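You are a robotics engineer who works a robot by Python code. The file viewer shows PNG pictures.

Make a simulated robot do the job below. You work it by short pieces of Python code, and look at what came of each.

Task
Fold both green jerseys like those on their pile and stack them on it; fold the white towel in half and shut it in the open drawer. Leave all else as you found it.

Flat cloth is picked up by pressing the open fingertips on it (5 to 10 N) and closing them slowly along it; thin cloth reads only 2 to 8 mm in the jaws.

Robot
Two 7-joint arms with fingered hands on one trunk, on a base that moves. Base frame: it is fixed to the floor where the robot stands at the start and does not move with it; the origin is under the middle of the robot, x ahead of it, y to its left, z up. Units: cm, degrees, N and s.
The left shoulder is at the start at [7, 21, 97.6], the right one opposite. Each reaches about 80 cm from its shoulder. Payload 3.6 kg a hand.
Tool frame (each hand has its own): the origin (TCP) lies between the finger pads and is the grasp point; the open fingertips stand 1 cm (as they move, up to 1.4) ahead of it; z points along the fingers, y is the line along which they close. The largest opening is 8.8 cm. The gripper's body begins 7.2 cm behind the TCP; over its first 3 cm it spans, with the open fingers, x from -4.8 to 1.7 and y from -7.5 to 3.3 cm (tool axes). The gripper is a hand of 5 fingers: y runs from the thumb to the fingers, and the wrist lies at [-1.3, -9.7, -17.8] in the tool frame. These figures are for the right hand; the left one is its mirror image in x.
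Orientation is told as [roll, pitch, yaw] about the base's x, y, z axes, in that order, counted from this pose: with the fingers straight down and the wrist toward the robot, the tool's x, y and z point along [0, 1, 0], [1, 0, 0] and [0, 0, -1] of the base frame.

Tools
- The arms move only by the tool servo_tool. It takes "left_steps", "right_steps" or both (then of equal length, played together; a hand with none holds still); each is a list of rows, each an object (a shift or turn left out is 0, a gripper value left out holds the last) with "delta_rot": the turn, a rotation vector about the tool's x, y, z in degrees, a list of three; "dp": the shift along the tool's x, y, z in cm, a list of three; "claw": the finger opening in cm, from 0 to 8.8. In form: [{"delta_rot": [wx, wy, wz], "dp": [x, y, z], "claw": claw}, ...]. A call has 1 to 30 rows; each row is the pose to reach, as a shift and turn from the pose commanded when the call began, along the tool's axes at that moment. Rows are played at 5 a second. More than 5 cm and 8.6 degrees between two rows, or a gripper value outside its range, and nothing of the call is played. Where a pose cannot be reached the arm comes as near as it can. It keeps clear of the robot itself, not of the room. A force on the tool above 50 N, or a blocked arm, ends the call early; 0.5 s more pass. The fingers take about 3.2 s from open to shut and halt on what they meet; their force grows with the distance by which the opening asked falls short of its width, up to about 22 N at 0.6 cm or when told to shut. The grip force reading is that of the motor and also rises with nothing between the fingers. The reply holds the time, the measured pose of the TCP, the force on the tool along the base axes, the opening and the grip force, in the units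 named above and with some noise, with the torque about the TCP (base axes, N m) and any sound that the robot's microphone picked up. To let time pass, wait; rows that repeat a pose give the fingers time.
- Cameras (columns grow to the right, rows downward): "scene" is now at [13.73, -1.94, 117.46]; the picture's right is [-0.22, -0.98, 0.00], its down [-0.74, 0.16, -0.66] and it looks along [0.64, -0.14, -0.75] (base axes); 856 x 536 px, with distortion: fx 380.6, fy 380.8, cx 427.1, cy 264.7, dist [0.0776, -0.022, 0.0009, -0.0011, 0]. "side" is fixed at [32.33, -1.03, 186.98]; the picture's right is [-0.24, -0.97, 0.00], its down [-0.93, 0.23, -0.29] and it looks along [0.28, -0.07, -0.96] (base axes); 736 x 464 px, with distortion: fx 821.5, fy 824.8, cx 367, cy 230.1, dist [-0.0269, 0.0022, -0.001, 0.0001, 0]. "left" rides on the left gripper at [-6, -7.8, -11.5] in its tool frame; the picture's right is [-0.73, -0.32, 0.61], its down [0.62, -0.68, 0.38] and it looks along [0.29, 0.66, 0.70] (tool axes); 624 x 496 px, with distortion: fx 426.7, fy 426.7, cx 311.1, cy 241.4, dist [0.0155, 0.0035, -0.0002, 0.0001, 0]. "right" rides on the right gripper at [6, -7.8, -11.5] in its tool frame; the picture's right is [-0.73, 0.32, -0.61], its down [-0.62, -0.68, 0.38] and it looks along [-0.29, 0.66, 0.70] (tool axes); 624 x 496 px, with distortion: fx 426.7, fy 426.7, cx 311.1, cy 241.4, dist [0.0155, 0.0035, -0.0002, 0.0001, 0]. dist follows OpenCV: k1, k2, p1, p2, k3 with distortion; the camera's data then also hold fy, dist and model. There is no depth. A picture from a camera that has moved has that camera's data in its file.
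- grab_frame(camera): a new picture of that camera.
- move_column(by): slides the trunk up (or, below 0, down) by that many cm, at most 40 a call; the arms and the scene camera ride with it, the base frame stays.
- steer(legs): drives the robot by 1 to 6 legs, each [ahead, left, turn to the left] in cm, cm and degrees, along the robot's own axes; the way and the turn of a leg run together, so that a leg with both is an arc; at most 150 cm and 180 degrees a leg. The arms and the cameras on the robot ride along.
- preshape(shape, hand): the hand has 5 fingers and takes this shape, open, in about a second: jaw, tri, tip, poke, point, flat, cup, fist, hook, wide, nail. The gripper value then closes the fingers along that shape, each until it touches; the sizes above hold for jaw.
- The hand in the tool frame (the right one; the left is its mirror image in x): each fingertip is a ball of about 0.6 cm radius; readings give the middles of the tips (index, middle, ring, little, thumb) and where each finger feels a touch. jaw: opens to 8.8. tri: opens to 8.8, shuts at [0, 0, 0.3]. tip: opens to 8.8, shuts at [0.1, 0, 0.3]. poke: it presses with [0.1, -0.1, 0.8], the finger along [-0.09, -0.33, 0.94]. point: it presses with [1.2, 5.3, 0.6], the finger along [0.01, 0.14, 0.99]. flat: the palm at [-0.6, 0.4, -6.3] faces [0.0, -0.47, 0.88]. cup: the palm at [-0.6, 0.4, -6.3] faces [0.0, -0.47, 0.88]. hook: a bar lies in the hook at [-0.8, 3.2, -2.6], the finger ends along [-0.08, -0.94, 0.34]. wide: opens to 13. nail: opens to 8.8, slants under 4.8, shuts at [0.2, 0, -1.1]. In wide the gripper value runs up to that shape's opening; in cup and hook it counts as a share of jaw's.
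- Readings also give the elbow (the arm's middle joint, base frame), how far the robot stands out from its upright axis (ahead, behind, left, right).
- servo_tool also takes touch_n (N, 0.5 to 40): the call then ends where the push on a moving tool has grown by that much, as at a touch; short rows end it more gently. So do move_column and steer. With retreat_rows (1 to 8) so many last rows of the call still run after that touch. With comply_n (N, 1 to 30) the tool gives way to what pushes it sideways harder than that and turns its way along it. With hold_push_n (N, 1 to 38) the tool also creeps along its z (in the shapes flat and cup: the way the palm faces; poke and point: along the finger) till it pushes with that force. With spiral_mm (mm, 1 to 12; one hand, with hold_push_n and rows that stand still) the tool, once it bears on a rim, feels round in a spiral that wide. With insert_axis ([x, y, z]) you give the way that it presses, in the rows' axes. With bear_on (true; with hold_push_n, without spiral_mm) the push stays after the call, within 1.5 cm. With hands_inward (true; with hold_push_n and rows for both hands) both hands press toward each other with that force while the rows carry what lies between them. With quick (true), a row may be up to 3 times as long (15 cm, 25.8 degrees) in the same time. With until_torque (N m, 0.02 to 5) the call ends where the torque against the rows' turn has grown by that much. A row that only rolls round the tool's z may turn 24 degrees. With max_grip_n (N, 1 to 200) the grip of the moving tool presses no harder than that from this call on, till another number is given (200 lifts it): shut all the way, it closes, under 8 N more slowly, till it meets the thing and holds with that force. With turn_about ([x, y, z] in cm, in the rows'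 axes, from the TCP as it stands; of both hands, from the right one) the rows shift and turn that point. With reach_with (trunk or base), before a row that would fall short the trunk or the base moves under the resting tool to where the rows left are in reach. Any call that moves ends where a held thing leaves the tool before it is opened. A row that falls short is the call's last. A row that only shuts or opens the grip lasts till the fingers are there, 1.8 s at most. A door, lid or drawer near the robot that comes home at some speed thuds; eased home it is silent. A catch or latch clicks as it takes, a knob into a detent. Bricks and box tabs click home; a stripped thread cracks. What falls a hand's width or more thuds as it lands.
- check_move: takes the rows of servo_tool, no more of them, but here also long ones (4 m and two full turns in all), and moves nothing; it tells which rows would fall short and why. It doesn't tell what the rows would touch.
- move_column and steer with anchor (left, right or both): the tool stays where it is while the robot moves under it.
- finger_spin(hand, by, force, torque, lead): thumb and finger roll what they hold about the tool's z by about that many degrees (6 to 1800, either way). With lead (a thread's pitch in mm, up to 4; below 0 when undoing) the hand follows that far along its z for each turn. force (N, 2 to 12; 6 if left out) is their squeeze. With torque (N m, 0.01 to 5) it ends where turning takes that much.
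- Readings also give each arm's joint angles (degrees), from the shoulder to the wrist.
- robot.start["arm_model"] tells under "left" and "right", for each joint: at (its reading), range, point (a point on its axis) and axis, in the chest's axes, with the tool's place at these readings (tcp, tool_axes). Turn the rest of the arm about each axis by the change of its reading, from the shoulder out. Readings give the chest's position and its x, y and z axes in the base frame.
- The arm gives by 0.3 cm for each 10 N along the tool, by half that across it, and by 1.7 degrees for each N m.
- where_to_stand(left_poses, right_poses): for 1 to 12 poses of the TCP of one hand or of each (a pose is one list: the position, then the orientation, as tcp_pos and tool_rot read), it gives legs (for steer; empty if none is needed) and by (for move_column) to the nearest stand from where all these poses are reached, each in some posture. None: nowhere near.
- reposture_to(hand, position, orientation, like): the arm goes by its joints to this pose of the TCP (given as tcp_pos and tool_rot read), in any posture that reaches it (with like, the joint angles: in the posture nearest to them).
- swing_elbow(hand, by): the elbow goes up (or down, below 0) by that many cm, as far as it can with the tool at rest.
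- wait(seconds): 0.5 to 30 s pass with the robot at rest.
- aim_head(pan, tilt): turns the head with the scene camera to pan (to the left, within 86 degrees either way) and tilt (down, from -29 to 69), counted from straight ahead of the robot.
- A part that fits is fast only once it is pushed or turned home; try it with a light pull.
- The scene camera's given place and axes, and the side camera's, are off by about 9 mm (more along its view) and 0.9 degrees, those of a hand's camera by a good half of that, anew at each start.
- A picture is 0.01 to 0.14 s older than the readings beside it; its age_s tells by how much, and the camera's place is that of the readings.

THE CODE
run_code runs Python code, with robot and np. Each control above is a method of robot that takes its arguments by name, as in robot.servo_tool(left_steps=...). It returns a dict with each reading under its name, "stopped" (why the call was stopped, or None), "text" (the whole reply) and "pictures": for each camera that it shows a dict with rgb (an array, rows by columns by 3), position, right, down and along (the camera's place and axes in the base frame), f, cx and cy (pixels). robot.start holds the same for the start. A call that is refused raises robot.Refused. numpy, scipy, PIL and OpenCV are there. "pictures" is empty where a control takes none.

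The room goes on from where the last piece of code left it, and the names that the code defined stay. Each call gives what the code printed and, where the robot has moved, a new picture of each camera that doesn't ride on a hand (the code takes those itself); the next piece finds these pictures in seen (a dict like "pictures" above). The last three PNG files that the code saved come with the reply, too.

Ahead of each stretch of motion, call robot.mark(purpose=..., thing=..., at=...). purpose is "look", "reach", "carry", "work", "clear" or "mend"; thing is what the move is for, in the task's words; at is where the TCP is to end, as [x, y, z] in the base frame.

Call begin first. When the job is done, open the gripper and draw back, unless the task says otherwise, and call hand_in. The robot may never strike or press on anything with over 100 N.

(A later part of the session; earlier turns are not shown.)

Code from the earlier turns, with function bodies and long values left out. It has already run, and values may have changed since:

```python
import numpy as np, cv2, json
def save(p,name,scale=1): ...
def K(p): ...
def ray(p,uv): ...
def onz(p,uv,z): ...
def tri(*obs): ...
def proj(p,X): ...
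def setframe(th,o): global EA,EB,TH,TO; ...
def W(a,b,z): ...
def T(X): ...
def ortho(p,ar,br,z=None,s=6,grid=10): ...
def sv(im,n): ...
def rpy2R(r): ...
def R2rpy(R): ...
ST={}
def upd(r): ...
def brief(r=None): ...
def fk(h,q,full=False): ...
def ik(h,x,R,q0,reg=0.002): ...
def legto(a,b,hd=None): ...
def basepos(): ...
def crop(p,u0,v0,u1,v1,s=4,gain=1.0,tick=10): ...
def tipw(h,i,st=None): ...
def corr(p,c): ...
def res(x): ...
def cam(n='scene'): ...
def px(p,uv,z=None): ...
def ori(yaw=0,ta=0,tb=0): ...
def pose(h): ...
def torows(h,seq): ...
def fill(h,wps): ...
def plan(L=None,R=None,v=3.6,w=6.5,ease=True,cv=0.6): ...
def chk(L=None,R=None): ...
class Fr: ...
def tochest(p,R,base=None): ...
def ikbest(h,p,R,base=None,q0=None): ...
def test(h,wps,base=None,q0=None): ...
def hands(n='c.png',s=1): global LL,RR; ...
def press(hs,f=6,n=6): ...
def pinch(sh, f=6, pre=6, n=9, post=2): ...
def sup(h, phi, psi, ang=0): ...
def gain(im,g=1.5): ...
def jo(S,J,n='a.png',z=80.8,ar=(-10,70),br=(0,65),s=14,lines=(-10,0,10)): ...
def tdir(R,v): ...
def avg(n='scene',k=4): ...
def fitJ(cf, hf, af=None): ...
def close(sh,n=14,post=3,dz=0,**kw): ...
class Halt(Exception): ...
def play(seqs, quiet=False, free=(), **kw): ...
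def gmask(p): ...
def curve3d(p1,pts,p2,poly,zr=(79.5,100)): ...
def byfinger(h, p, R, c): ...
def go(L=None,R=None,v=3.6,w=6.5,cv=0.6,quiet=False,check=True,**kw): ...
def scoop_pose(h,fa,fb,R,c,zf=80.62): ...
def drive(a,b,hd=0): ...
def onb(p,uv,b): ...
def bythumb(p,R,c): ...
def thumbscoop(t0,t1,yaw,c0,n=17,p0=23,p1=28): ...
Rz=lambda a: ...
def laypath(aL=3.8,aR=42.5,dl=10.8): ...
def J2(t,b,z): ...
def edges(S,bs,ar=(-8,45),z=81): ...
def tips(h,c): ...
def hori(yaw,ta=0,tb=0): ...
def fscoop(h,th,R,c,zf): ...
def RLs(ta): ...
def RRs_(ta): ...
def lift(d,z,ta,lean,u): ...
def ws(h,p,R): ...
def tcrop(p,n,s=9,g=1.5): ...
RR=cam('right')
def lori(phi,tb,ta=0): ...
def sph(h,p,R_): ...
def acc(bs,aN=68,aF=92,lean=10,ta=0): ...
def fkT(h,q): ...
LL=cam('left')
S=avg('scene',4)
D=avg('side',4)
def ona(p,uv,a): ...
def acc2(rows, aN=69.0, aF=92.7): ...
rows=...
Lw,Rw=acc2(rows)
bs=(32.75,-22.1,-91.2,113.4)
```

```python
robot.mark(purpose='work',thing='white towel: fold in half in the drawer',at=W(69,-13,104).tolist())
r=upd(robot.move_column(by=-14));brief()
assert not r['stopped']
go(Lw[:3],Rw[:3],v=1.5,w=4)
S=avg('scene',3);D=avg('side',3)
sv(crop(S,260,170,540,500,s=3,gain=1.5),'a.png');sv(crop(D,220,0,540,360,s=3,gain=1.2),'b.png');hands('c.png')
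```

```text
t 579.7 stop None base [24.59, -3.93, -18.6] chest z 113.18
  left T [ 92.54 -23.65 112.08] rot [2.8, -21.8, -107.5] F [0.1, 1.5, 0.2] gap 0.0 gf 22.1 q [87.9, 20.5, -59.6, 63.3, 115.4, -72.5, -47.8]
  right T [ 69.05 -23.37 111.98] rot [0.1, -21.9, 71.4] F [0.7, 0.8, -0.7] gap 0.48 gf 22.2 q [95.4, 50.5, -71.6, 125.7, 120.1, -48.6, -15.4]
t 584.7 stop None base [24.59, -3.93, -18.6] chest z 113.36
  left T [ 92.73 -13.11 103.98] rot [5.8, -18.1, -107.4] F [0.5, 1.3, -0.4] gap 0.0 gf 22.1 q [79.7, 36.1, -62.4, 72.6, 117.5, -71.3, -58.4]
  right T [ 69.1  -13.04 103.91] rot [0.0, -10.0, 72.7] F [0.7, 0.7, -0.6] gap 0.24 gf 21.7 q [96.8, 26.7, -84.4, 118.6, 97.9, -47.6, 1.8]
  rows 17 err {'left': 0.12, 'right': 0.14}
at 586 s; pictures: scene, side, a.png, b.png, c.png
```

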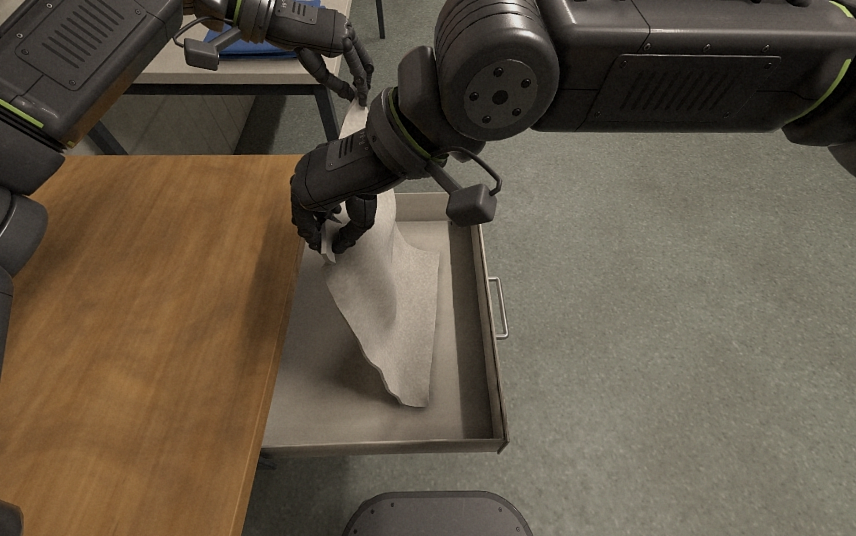

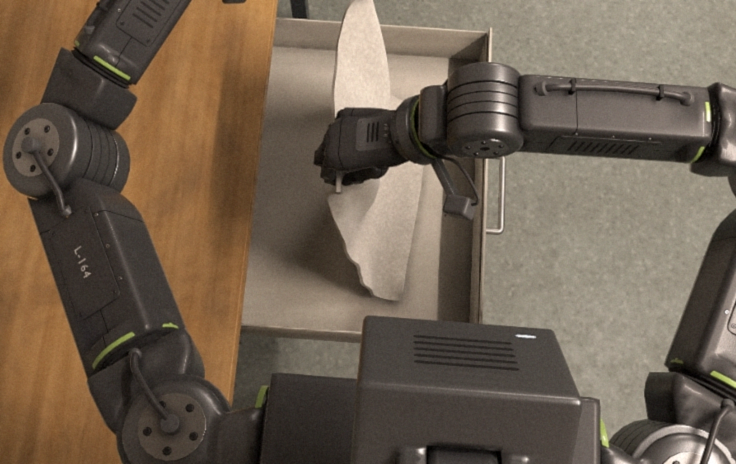

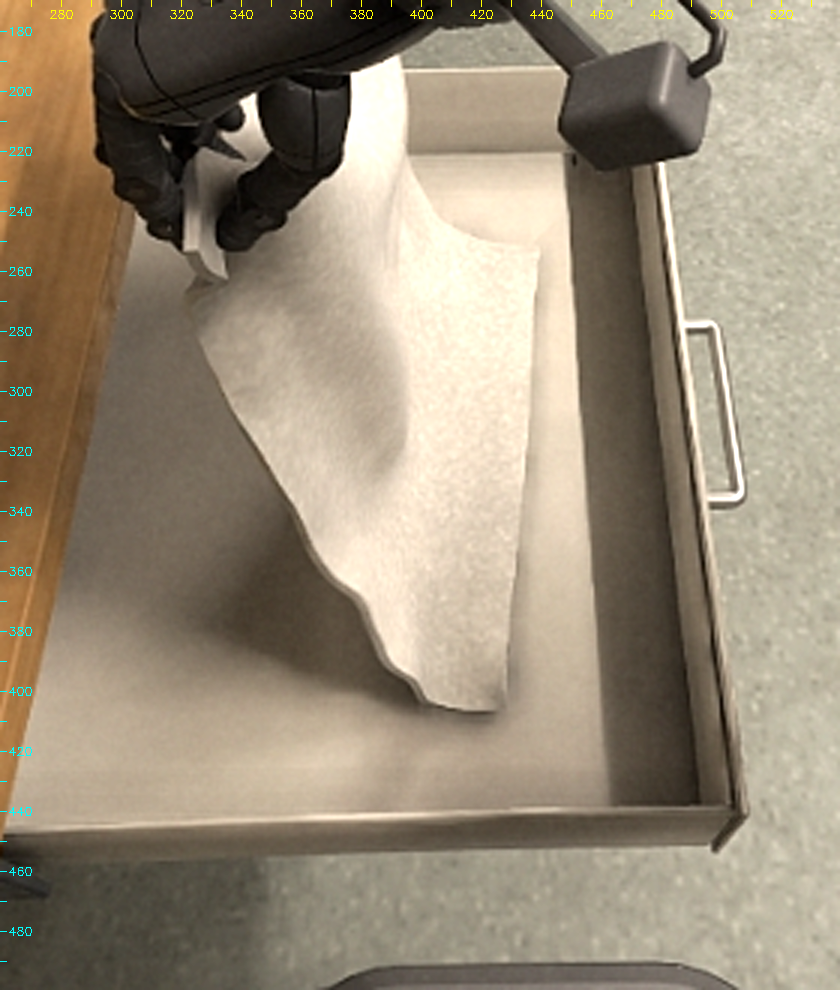

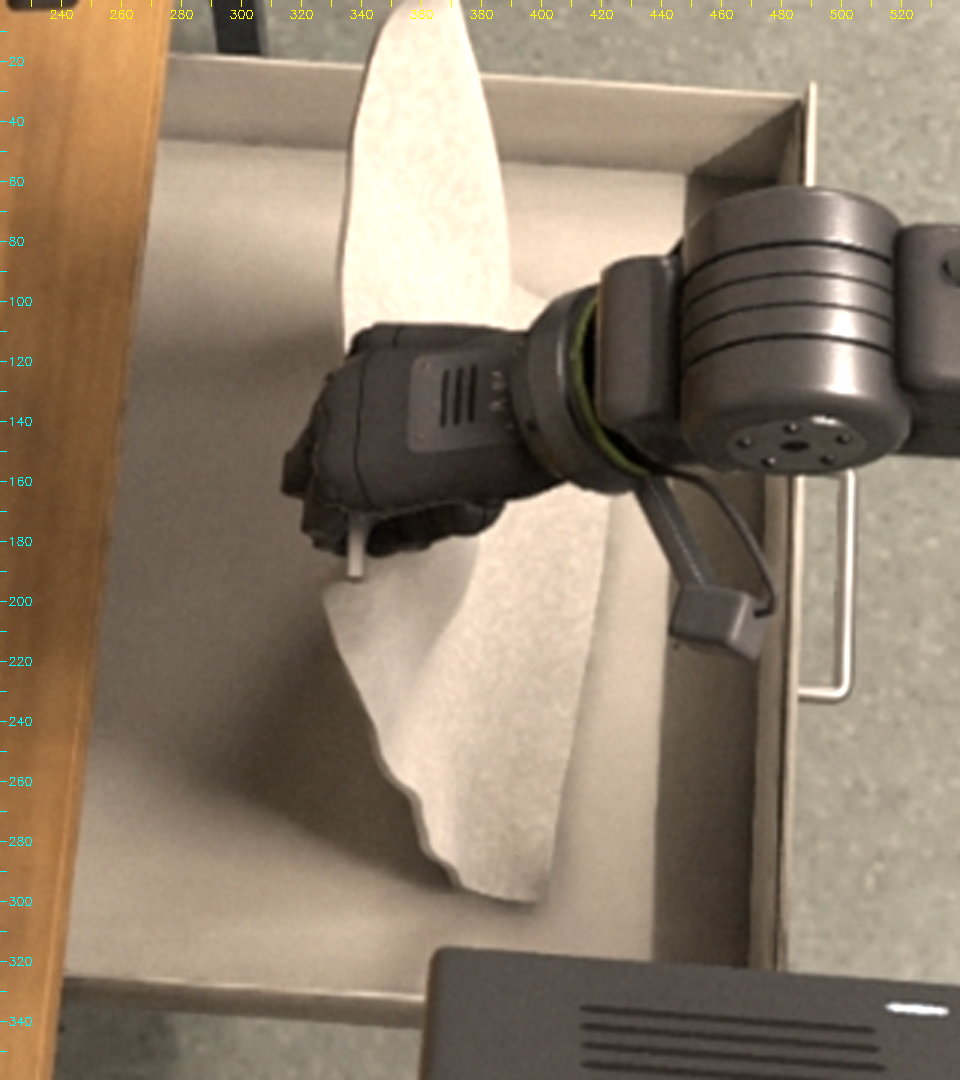

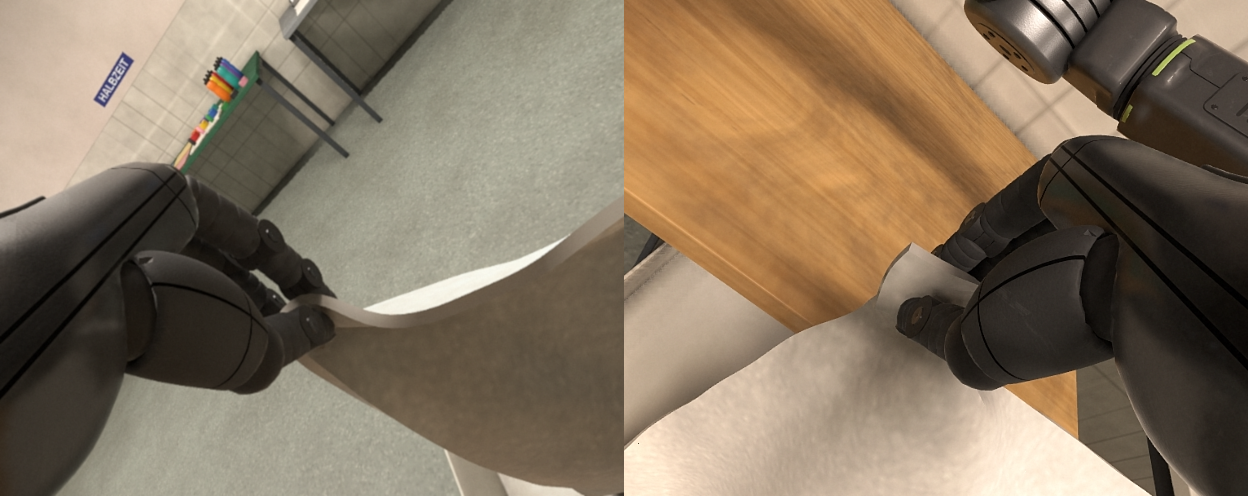

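```python
for z in (68.5,69):
    print(z,px(S,(428,405.5),z),px(S,(439.5,252.5),z),'|',px(D,(402,299),z),px(D,(423,165),z))
print(T(tri((S,(428,405.5)),(D,(402,299)))[0]))
print('hand proj check',proj(S,W(*pose('right')[0])),proj(S,W(*pose('left')[0])),proj(D,W(*pose('right')[0])))
sv(ortho(S,(50,110),(-38,8),z=68.7,s=14,grid=5),'c.png')
```

```text
68.5 [ 63.37 -21.23  68.5 ] [ 93.92 -24.44  68.5 ] | [ 63.55 -21.08  68.5 ] [ 84.6  -23.25  68.5 ]
69 [ 63.25 -21.23  69.  ] [ 93.55 -24.42  69.  ] | [ 63.45 -21.06  69.  ] [ 84.41 -23.22  69.  ]
[ 64.3  -21.2   64.89]
hand proj check [[335.1  244.93]] [[354.96  97.76]] [[344.19 177.  ]]
at 586 s; pictures: c.png
```

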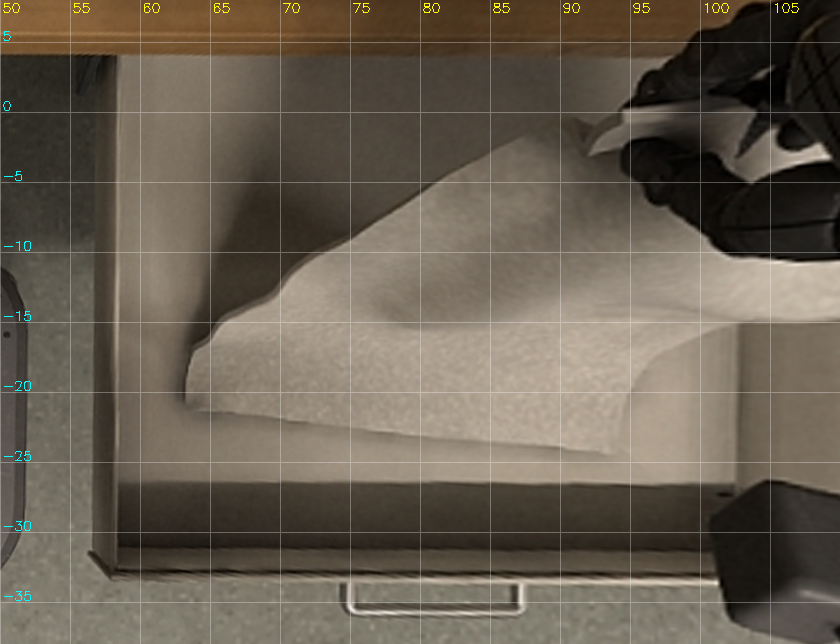

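```python
Lw=[((93.2,-8.7,96),lori(-183,8,12)),((93.6,-6.4,89),lori(-185,8,5))]
Rw=[((68.8,-7,95.5),hori(-3,5)),((68.7,-4,88.5),hori(-5,3))]
go(Lw,Rw,v=1.4,w=4)
S=avg('scene',3);D=avg('side',3)
sv(crop(S,200,130,540,480,s=3,gain=1.5),'a.png');sv(crop(D,200,0,540,360,s=3,gain=1.2),'b.png');hands('c.png')
```

```text
t 589.0 stop None base [24.59, -3.93, -18.6] chest z 113.34
  left T [93.55 -6.35 88.99] rot [8.2, -5.1, -112.3] F [-0.2, 0.9, 0.0] gap 0.0 gf 21.7 q [70.1, 37.6, -67.2, 66.2, 109.3, -71.7, -76.6]
  right T [68.7  -3.98 88.47] rot [0.0, -2.7, 67.3] F [0.2, 0.4, -0.3] gap 0.24 gf 22.1 q [86.4, 5.1, -100.2, 104.5, 70.1, -42.7, 21.2]
  rows 15 err {'left': 0.07, 'right': 0.04}
at 589 s; pictures: scene, side, a.png, b.png, c.png
```

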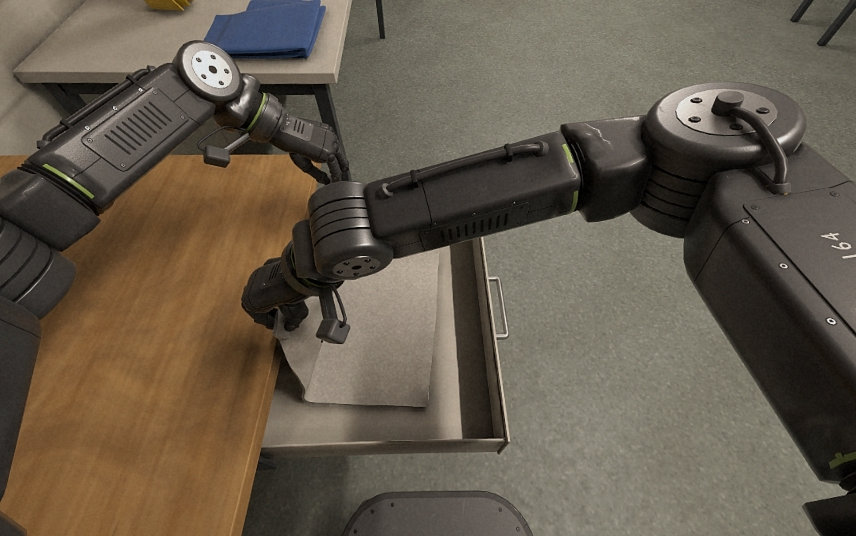

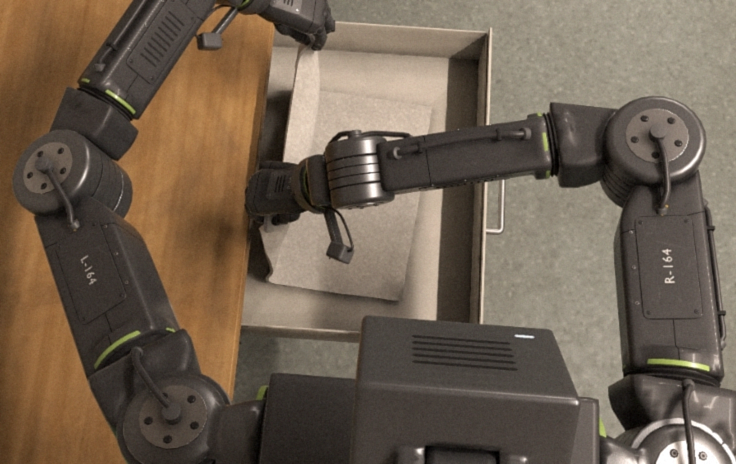

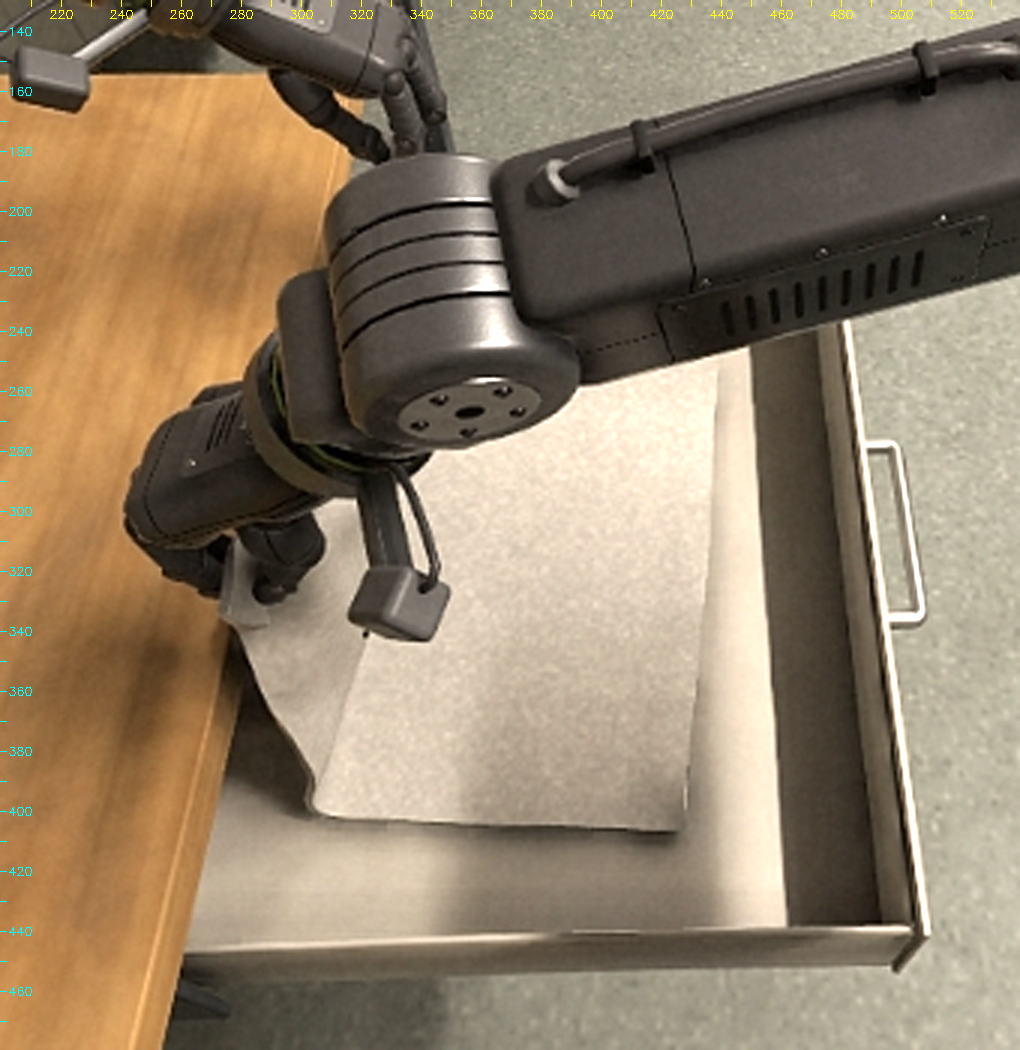

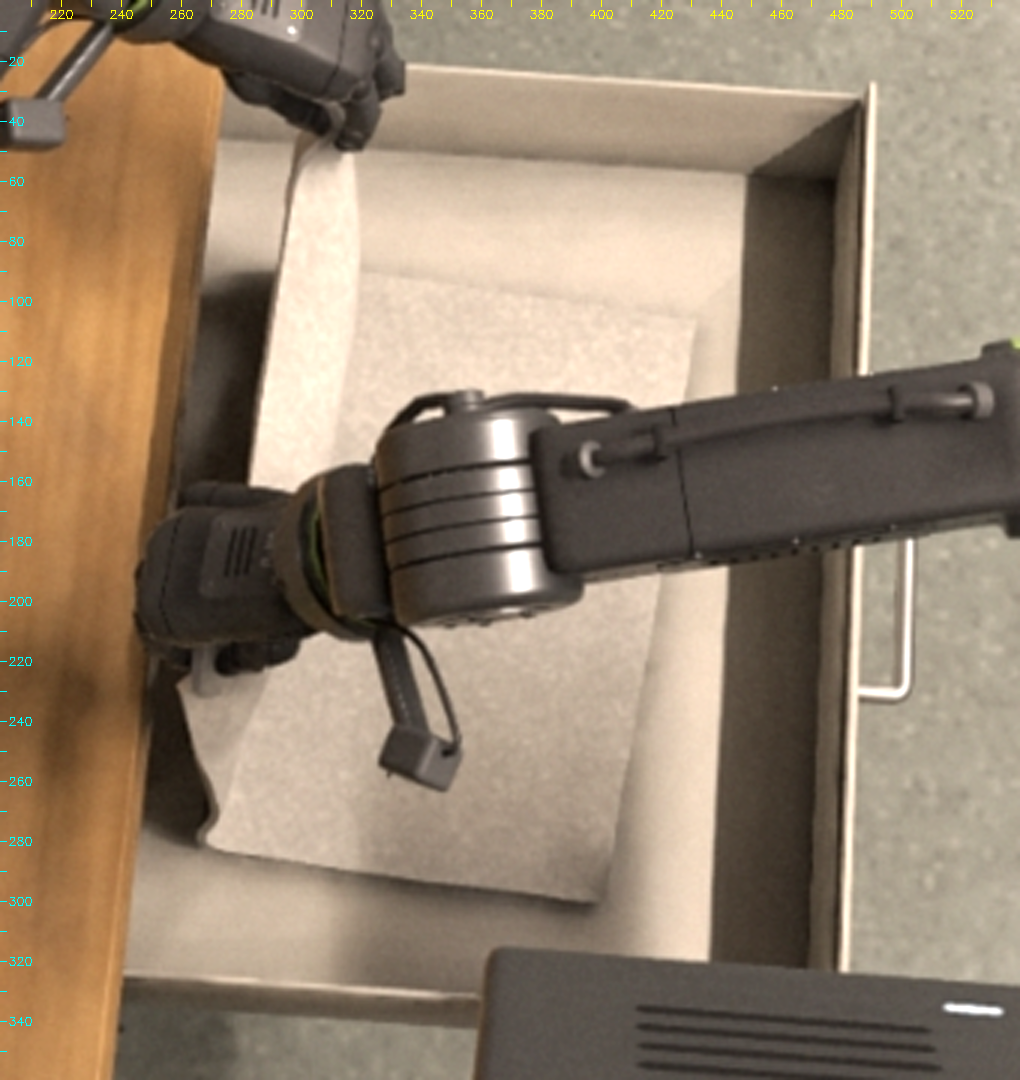

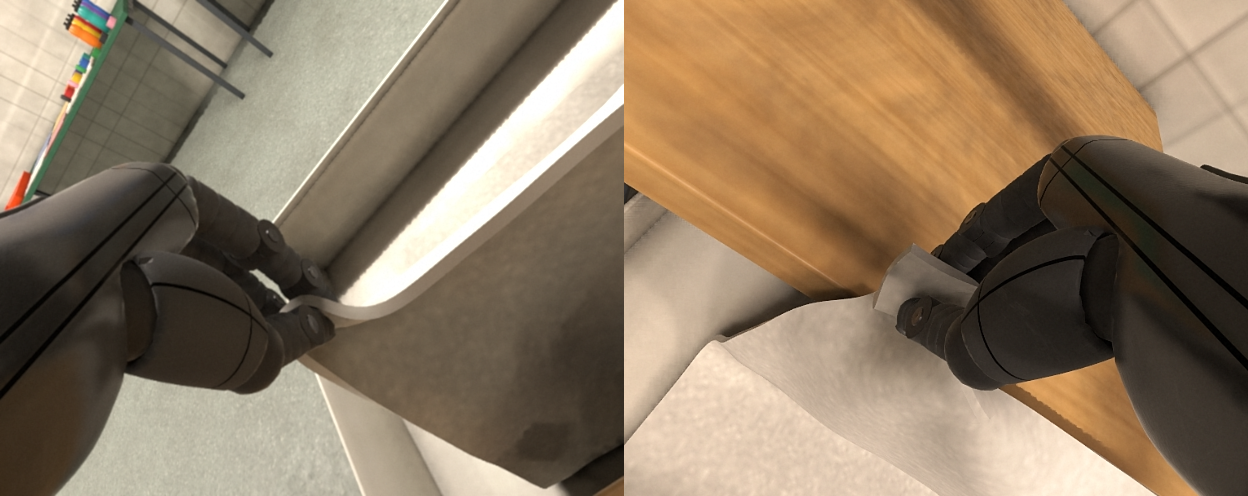

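```python
z=68.7
print('near corner',px(S,(427,406),z),px(D,(400,300),z))
print('far corner',px(D,(431.5,106.5),z))
print('near bend',px(S,(303,399),69.3),px(D,(266,280),69.3), T(tri((S,(303,399)),(RR,(710-624,341)))[0]),tri((S,(303,399)),(RR,(710-624,341)))[1])
print('far side edge',px(D,(321,90),z))
print('far bend from left cam',px(LL,(548,487),69.3))
sv(ortho(D,(50,110),(-38,8),z=68.7,s=14,grid=5),'c.png')
sv(crop(RR,40,200,420,440,s=3,gain=1.1),'a.png')
sv(crop(LL,230,200,624,496,s=3,gain=1.4),'b.png')
print(T(RR['position']),T(LL['position']))
```

```text
near corner [ 63.24 -21.02  68.7 ] [ 63.34 -20.79  68.7 ]
far corner [ 94.35 -24.15  68.7 ]
near bend [64.91 -1.16 69.3 ] [64.95 -1.01 69.3 ] [64.84 -1.31 69.48] [0.08, 0.08]
far side edge [96.06 -6.63 68.7 ]
far bend from left cam [96.47 -2.66 69.3 ]
[ 62.22 -11.8   99.85] [86.41  2.91 99.14]
at 589 s; pictures: c.png, a.png, b.png
```

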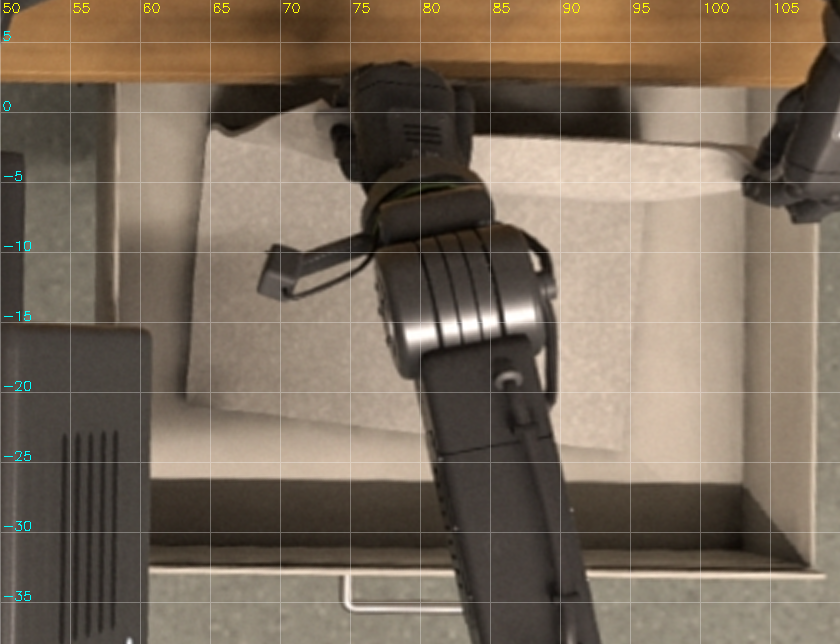

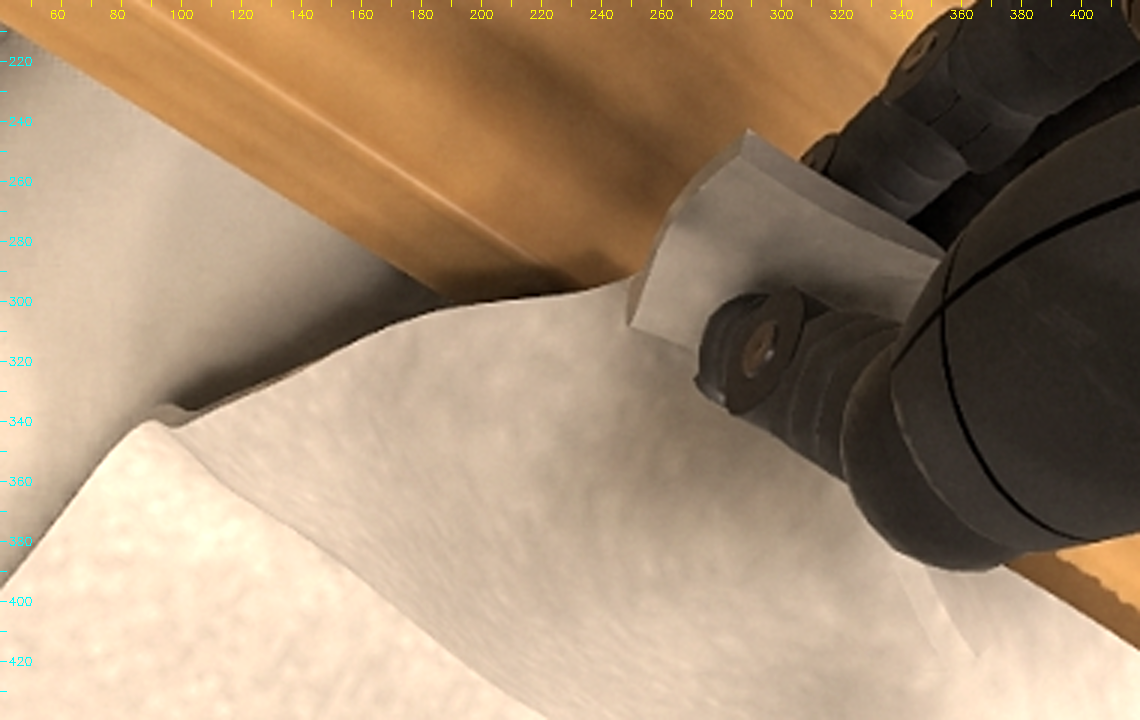

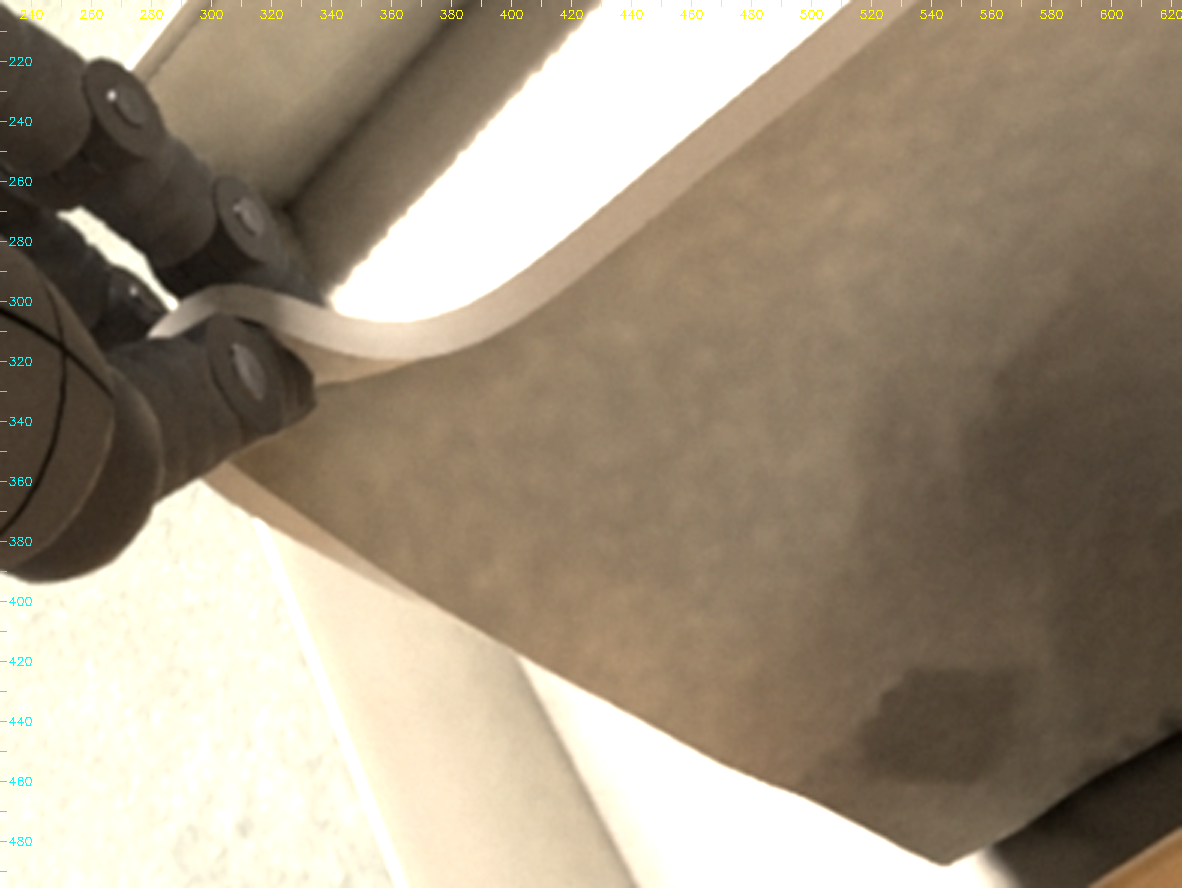

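```python
def intool(h,P,uv,y=0.3):
    p,R=pose(h);o,v=ray(P,uv);o=R.T@(o-W(*p));v=R.T@v
    return (o+v*(y-o[1])/v[1]).round(2)
for uv in [(289,243),(355,285),(250,307),(360,418)]: print('R',uv,intool('right',RR,uv,0.4))
for uv in [(281,311),(305,297),(335,303),(300,361),(320,376)]: print('L',uv,intool('left',LL,uv,0.3),intool('left',LL,uv,-0.5))
for uvS in [(274,335),(288,337)]:
  for uvR in [(289,243),(250,307)]:
    X,e=tri((S,uvS),(RR,uvR));p,R=pose('right');print(uvS,uvR,(R.T@(X-W(*p))).round(2),e)
sv(crop(S,250,295,320,360,s=12,gain=1.8),'a.png');sv(crop(D,260,10,340,90,s=10,gain=1.3),'b.png')
print(proj(D,W(*pose('left')[0])),proj(S,W(*pose('right')[0])))
print(ST['left_fingertips'],ST['right_fingertips'])
```

```text
R (289, 243) [ 2.38  0.4  -2.33]
R (355, 285) [-0.02  0.4  -2.82]
R (250, 307) [1.06 0.4  1.97]
R (360, 418) [-7.01  0.4   3.97]
L (281, 311) [-0.06  0.3  -1.66] [-0.68 -0.5  -2.68]
L (305, 297) [-0.96  0.3  -1.42] [-1.49 -0.5  -2.47]
L (335, 303) [-1.27  0.3  -0.06] [-1.77 -0.5  -1.25]
L (300, 361) [1.88 0.3  1.61] [ 1.07 -0.5   0.26]
L (320, 376) [2.41 0.3  3.62] [ 1.54 -0.5   2.07]
(274, 335) (289, 243) [ 2.45  0.39 -2.31] [0.08, 0.08]
(274, 335) (250, 307) [-1.72  4.83  8.95] [0.41, 0.41]
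(288, 337) (289, 243) [ 3.72 -2.42 -5.45] [0.22, 0.22]
(288, 337) (250, 307) [1.2  0.08 1.39] [0.05, 0.05]
[[309.68  39.38]] [[288.48 324.03]]
[[-0.84, 0.75, 0.43], [0.98, 0.18, 0.23], [2.34, 0.08, -0.05], [3.61, 0.16, -1.09], [-0.25, 0.06, -0.06]] [[0.39, 0.98, 0.42], [-0.93, 0.4, 0.21], [-2.39, 0.18, 0.13], [-3.43, 0.4, -1.04], [0.24, -0.17, 0.06]]
at 589 s; pictures: a.png, b.png
```

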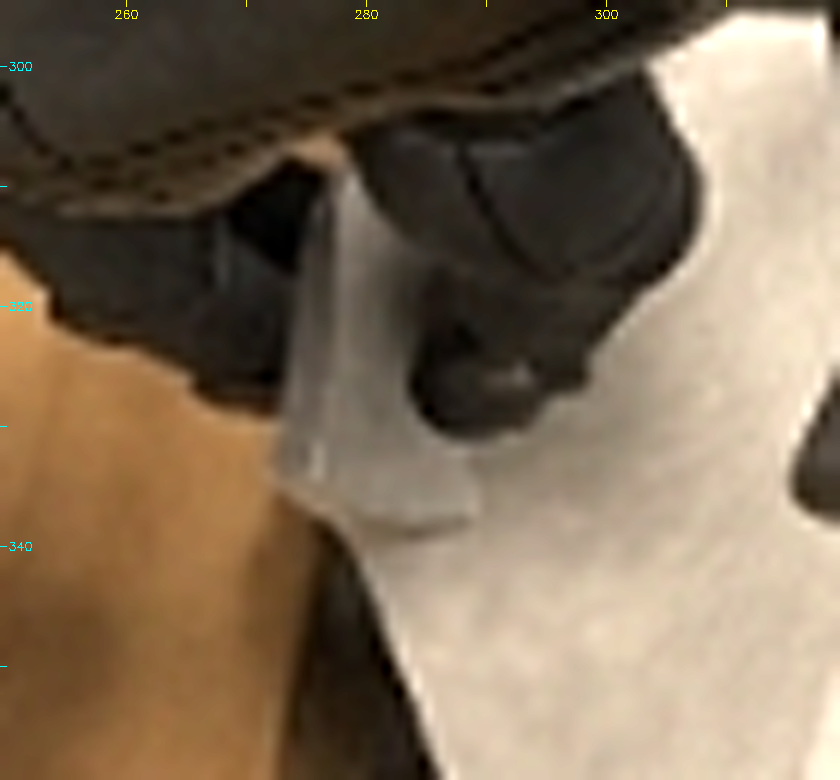

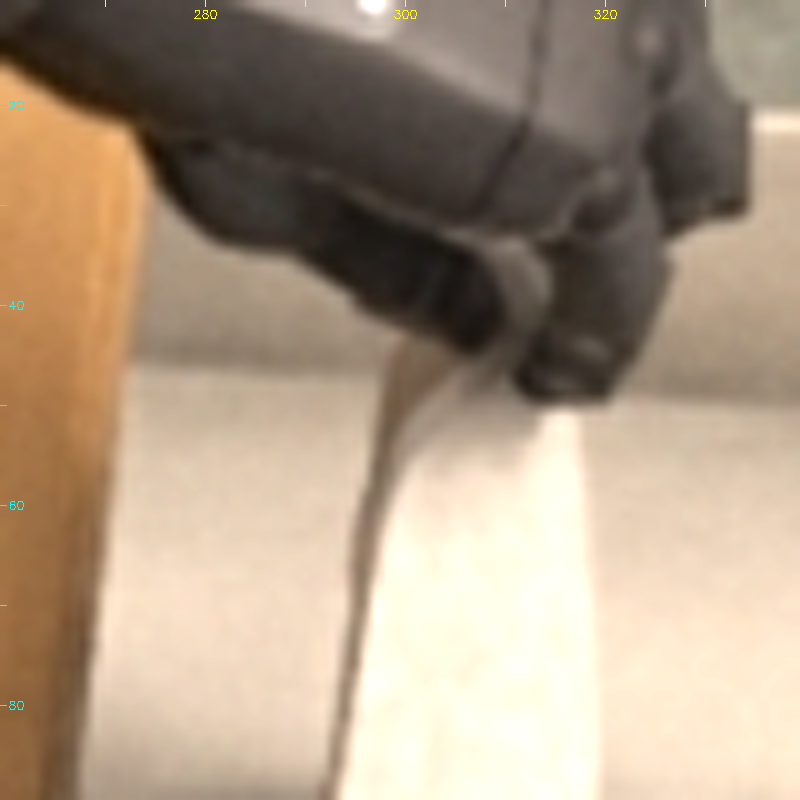

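```python
CN=np.array([63.3,-20.9]);CF=np.array([94.3,-24.2]);uu=(CF-CN)/np.linalg.norm(CF-CN);nn=np.array([-uu[1],uu[0]])
def gN(i,s,h): return tuple(np.r_[CN+i*uu+s*nn,68.8+h])
def gF(i,s,h): return tuple(np.r_[CF-i*uu+s*nn,68.8+h])
Lw=[(gF(2.5,16,16.8),lori(-186,8,0)),(gF(2.3,10.6,10.8),lori(-186,9,-8)),(gF(2.1,6.1,5.8),lori(-186,10,-15))]
Rw=[(gN(3.2,16.3,16.3),hori(-6,4)),(gN(2.9,11.5,10.6),hori(-6,7)),(gN(2.6,7.2,5.8),hori(-6,10))]
for l,r in zip(Lw,Rw): print(np.round(l[0],1),np.round(r[0],1),np.linalg.norm(np.array(l[0])-r[0]).round(1))
chk(Lw+[(gF(2,2.3,1.8),lori(-186,10,-18))],Rw+[(gN(2.4,3.4,1.8),hori(-6,10))])
go(Lw,Rw,v=1.3,w=4)
S=avg('scene',3);D=avg('side',3)
sv(crop(S,240,150,560,480,s=3,gain=1.5),'a.png');sv(crop(D,200,0,540,360,s=3,gain=1.2),'b.png');hands('c.png')
```

```text
[93.5 -8.  85.6] [68.2 -5.  85.1] 25.5
[ 93.1 -13.4  79.6] [67.4 -9.8 79.4] 26.0
[ 92.9 -17.9  74.6] [ 66.6 -14.   74.6] 26.5
every row is in reach
left fingertips at the last pose, as now bent (base frame): [[80.9, -21.7, 69.8], [82.6, -22.1, 70.4], [83.7, -22.6, 70.9], [84.5, -23.5, 72.1], [81.4, -21.4, 70.5]]
right fingertips at the last pose, as now bent (base frame): [[57.8, -8.7, 70.3], [58.7, -9.7, 70.4], [60.0, -10.5, 70.5], [60.9, -11.0, 71.6], [57.4, -9.7, 70.5]]
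t 593.8 stop None base [24.59, -3.93, -18.6] chest z 113.38
  left T [ 92.89 -17.83  74.6 ] rot [10.0, 15.0, -113.7] F [-0.4, 0.6, -0.1] gap 0.0 gf 22.0 q [66.8, 15.7, -83.8, 55.9, 86.6, -58.1, -64.5]
  right T [ 66.62 -14.01  74.58] rot [0.2, -10.1, 66.5] F [0.3, 0.6, -0.9] gap 0.24 gf 22.2 q [66.9, 25.0, -110.1, 110.8, 41.5, -25.9, 22.0]
  rows 17 err {'left': 0.09, 'right': 0.04}
at 594 s; pictures: scene, side, a.png, b.png, c.png
```

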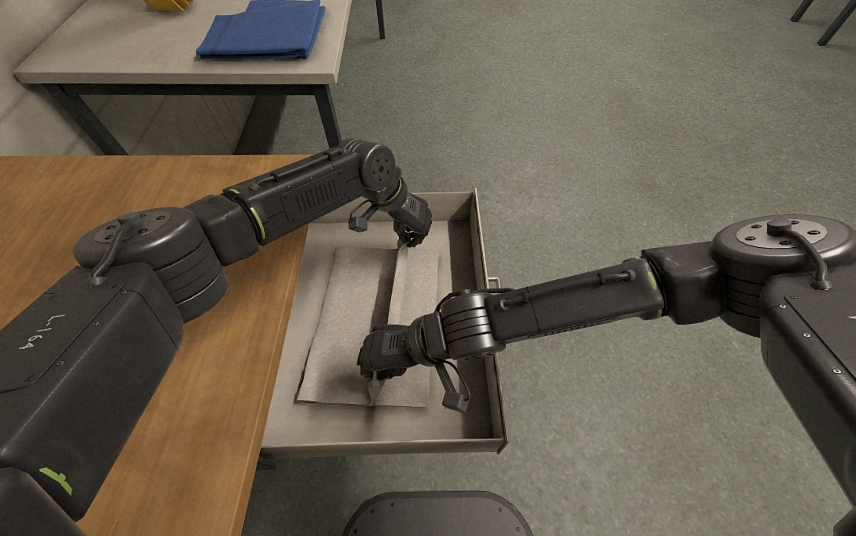

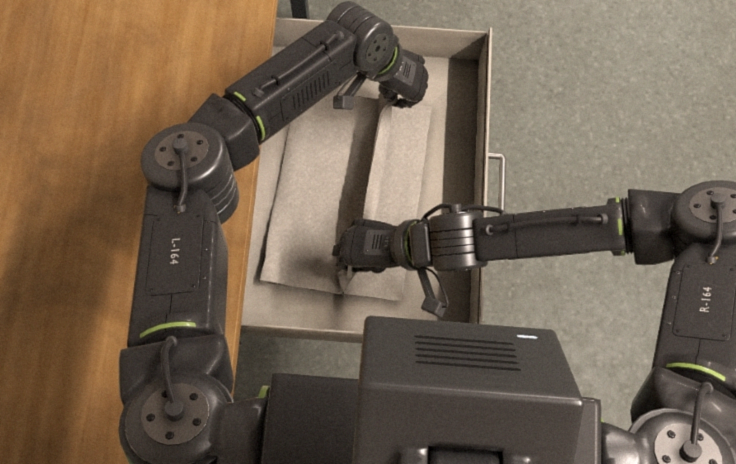

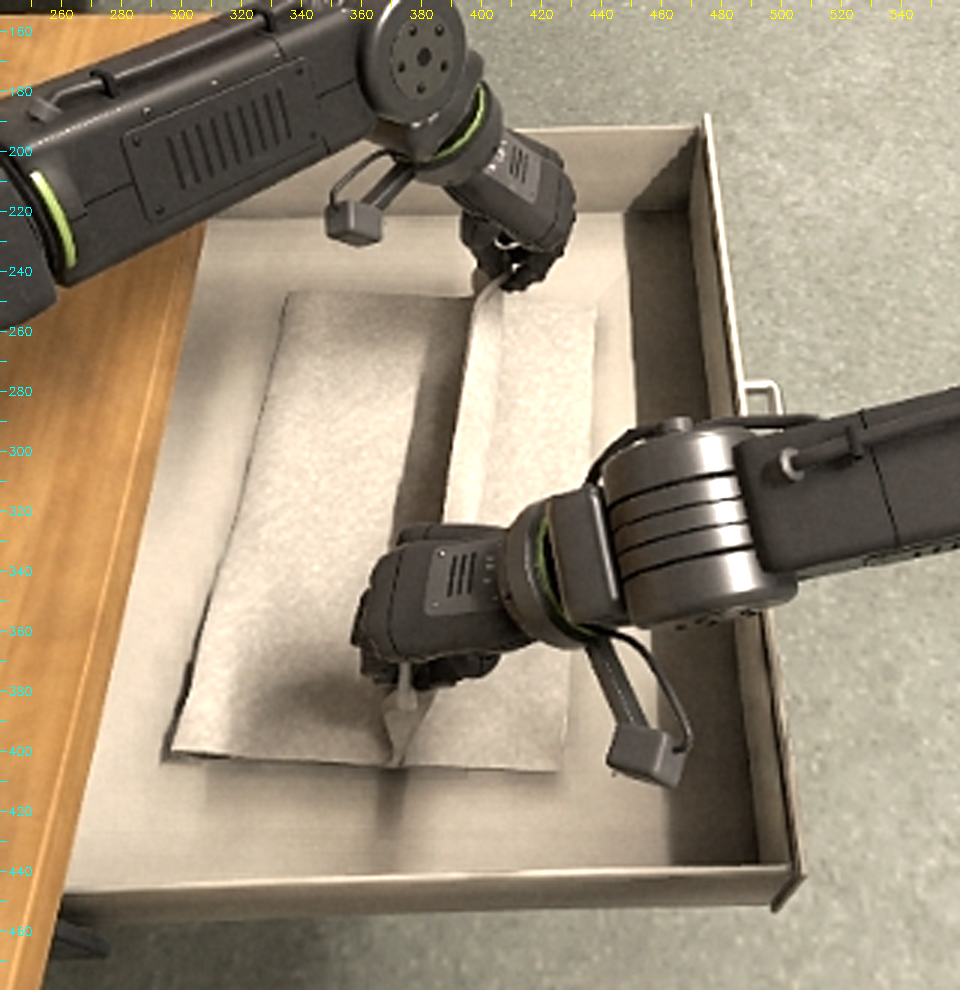

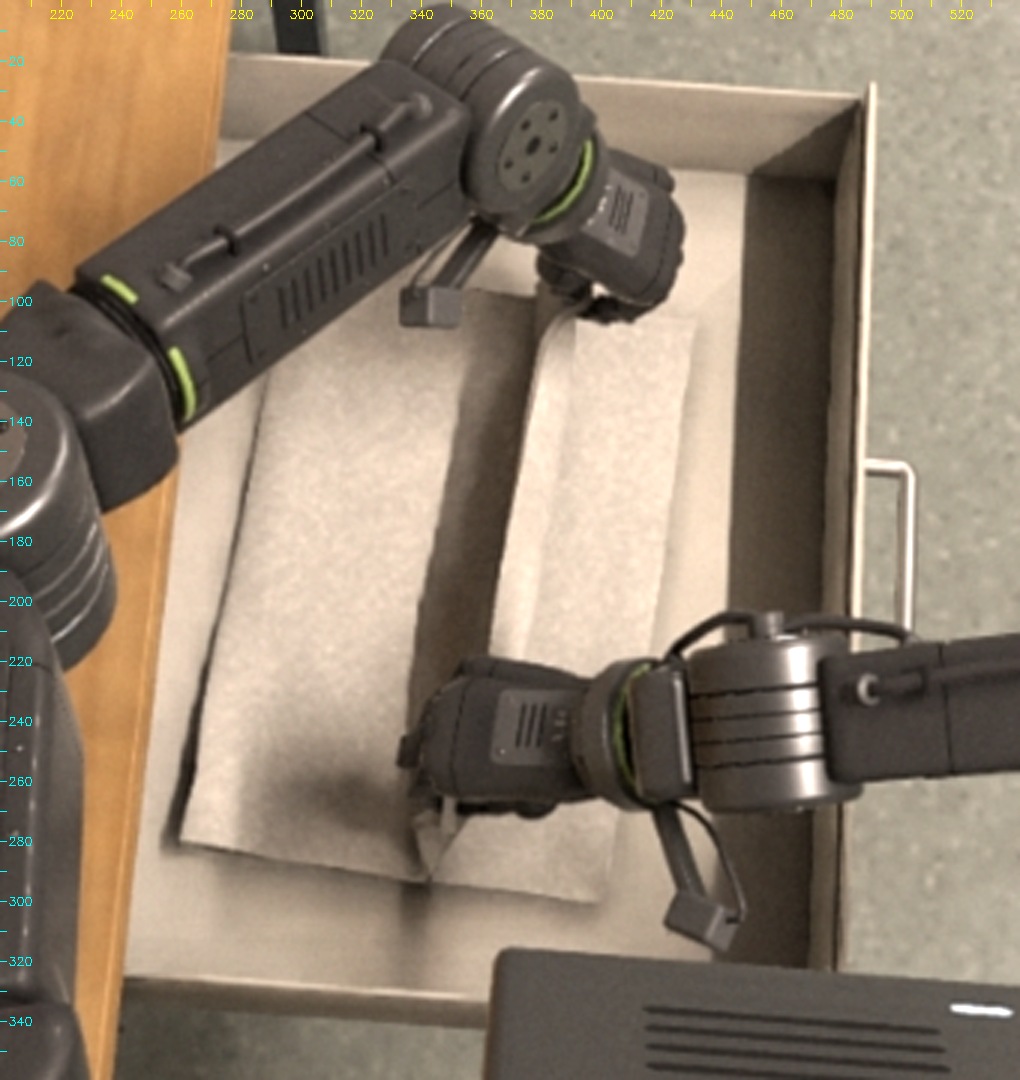

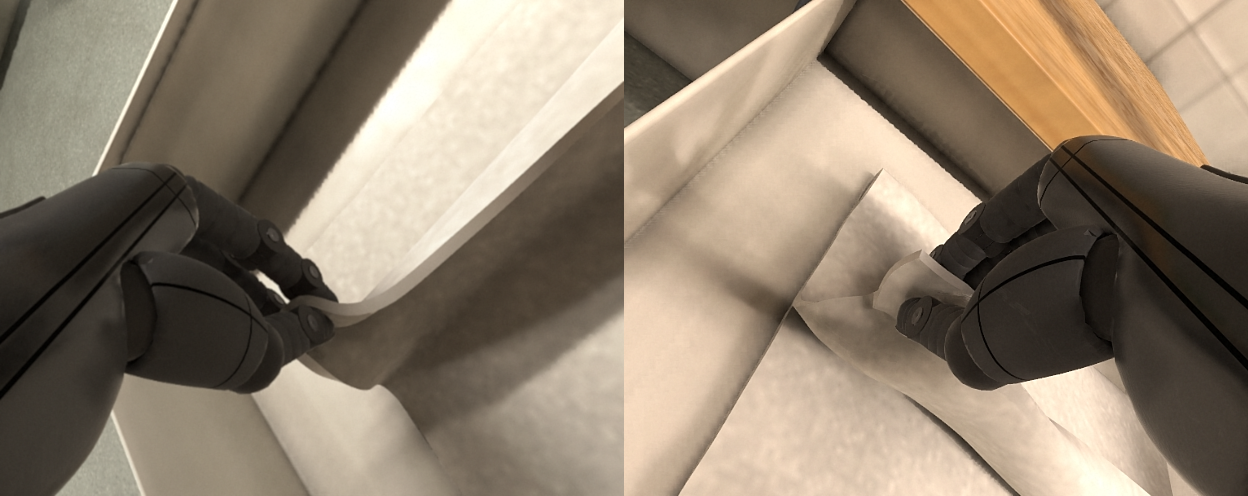

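```python
def sh(X): d=np.array(X[:2])-CN; return np.round([d@uu,d@nn,X[2]-68.8],2)
print('fold near',sh(px(S,(296.5,399.5),69.8)),sh(px(D,(259.5,280),69.8)),sh(T(tri((S,(296.5,399.5)),(RR,(882-624,169)))[0])))
print('fold far',sh(px(S,(335,247),69.5)))
print('corners',sh(px(S,(427,406),68.7)),sh(px(S,(439,252),68.7)),sh(px(D,(431.5,106.5),68.7)))
print('touch near',sh(T(tri((S,(371,404)),(RR,(793-624,303)))[0])),sh(px(D,(341,292),69.5)))
print('touch far',sh(px(LL,(372,388),69.5)),sh(px(D,(378,99),69.5)))
print('hands',sh(pose('right')[0]),sh(pose('left')[0]))
# top edge in the middle
for uv in [(372,170),(366,205),(378,125)]:
    best=None
    for uv2 in [(np.interp(v,[252,270,300,322],[397,394.5,390.5,388]),v) for v in np.arange(250,325,.5)]:
        X,e=tri((D,uv),(S,uv2))
    print(uv,[sh(px(D,uv,z)) for z in (73,75)])
for uv in [(460,226),(540,152),(610,88)]:
    print(uv,[sh(px(LL,uv,z)) for z in (72,73,74,75)])
sv(cv2.resize(gain(RR['rgb'],1.0),None,fx=1.8,fy=1.8),'a.png');sv(cv2.resize(gain(LL['rgb'],1.2),None,fx=1.8,fy=1.8),'b.png')
```

```text
fold near [-0.74 20.56  1.  ] [-0.73 20.81  1.  ] [-0.51 20.84  0.26]
fold far [30.   21.36  0.7 ]
corners [-0.03 -0.22 -0.1 ] [30.81 -0.22 -0.1 ] [31.22  0.06 -0.1 ]
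touch near [-0.49  8.77  0.1 ] [-0.41  8.79  0.7 ]
touch far [31.44  8.12  0.7 ] [30.69  8.49  0.7 ]
hands [2.57 7.21 5.78] [29.1   6.18  5.8 ]
(372, 170) [array([17.64,  7.27,  4.2 ]), array([16.9 ,  7.17,  6.2 ])]
(366, 205) [array([12.16,  7.24,  4.2 ]), array([11.52,  7.13,  6.2 ])]
(378, 125) [array([24.85,  7.57,  4.2 ]), array([23.99,  7.46,  6.2 ])]
(460, 226) [array([23.3 ,  6.21,  3.2 ]), array([23.14,  6.53,  4.2 ]), array([22.97,  6.84,  5.2 ]), array([22.81,  7.15,  6.2 ])]
(540, 152) [array([19.95,  6.22,  3.2 ]), array([20.01,  6.53,  4.2 ]), array([20.07,  6.85,  5.2 ]), array([20.13,  7.16,  6.2 ])]
(610, 88) [array([17.52,  6.23,  3.2 ]), array([17.74,  6.55,  4.2 ]), array([17.96,  6.86,  5.2 ]), array([18.19,  7.17,  6.2 ])]
at 594 s; pictures: a.png, b.png
```

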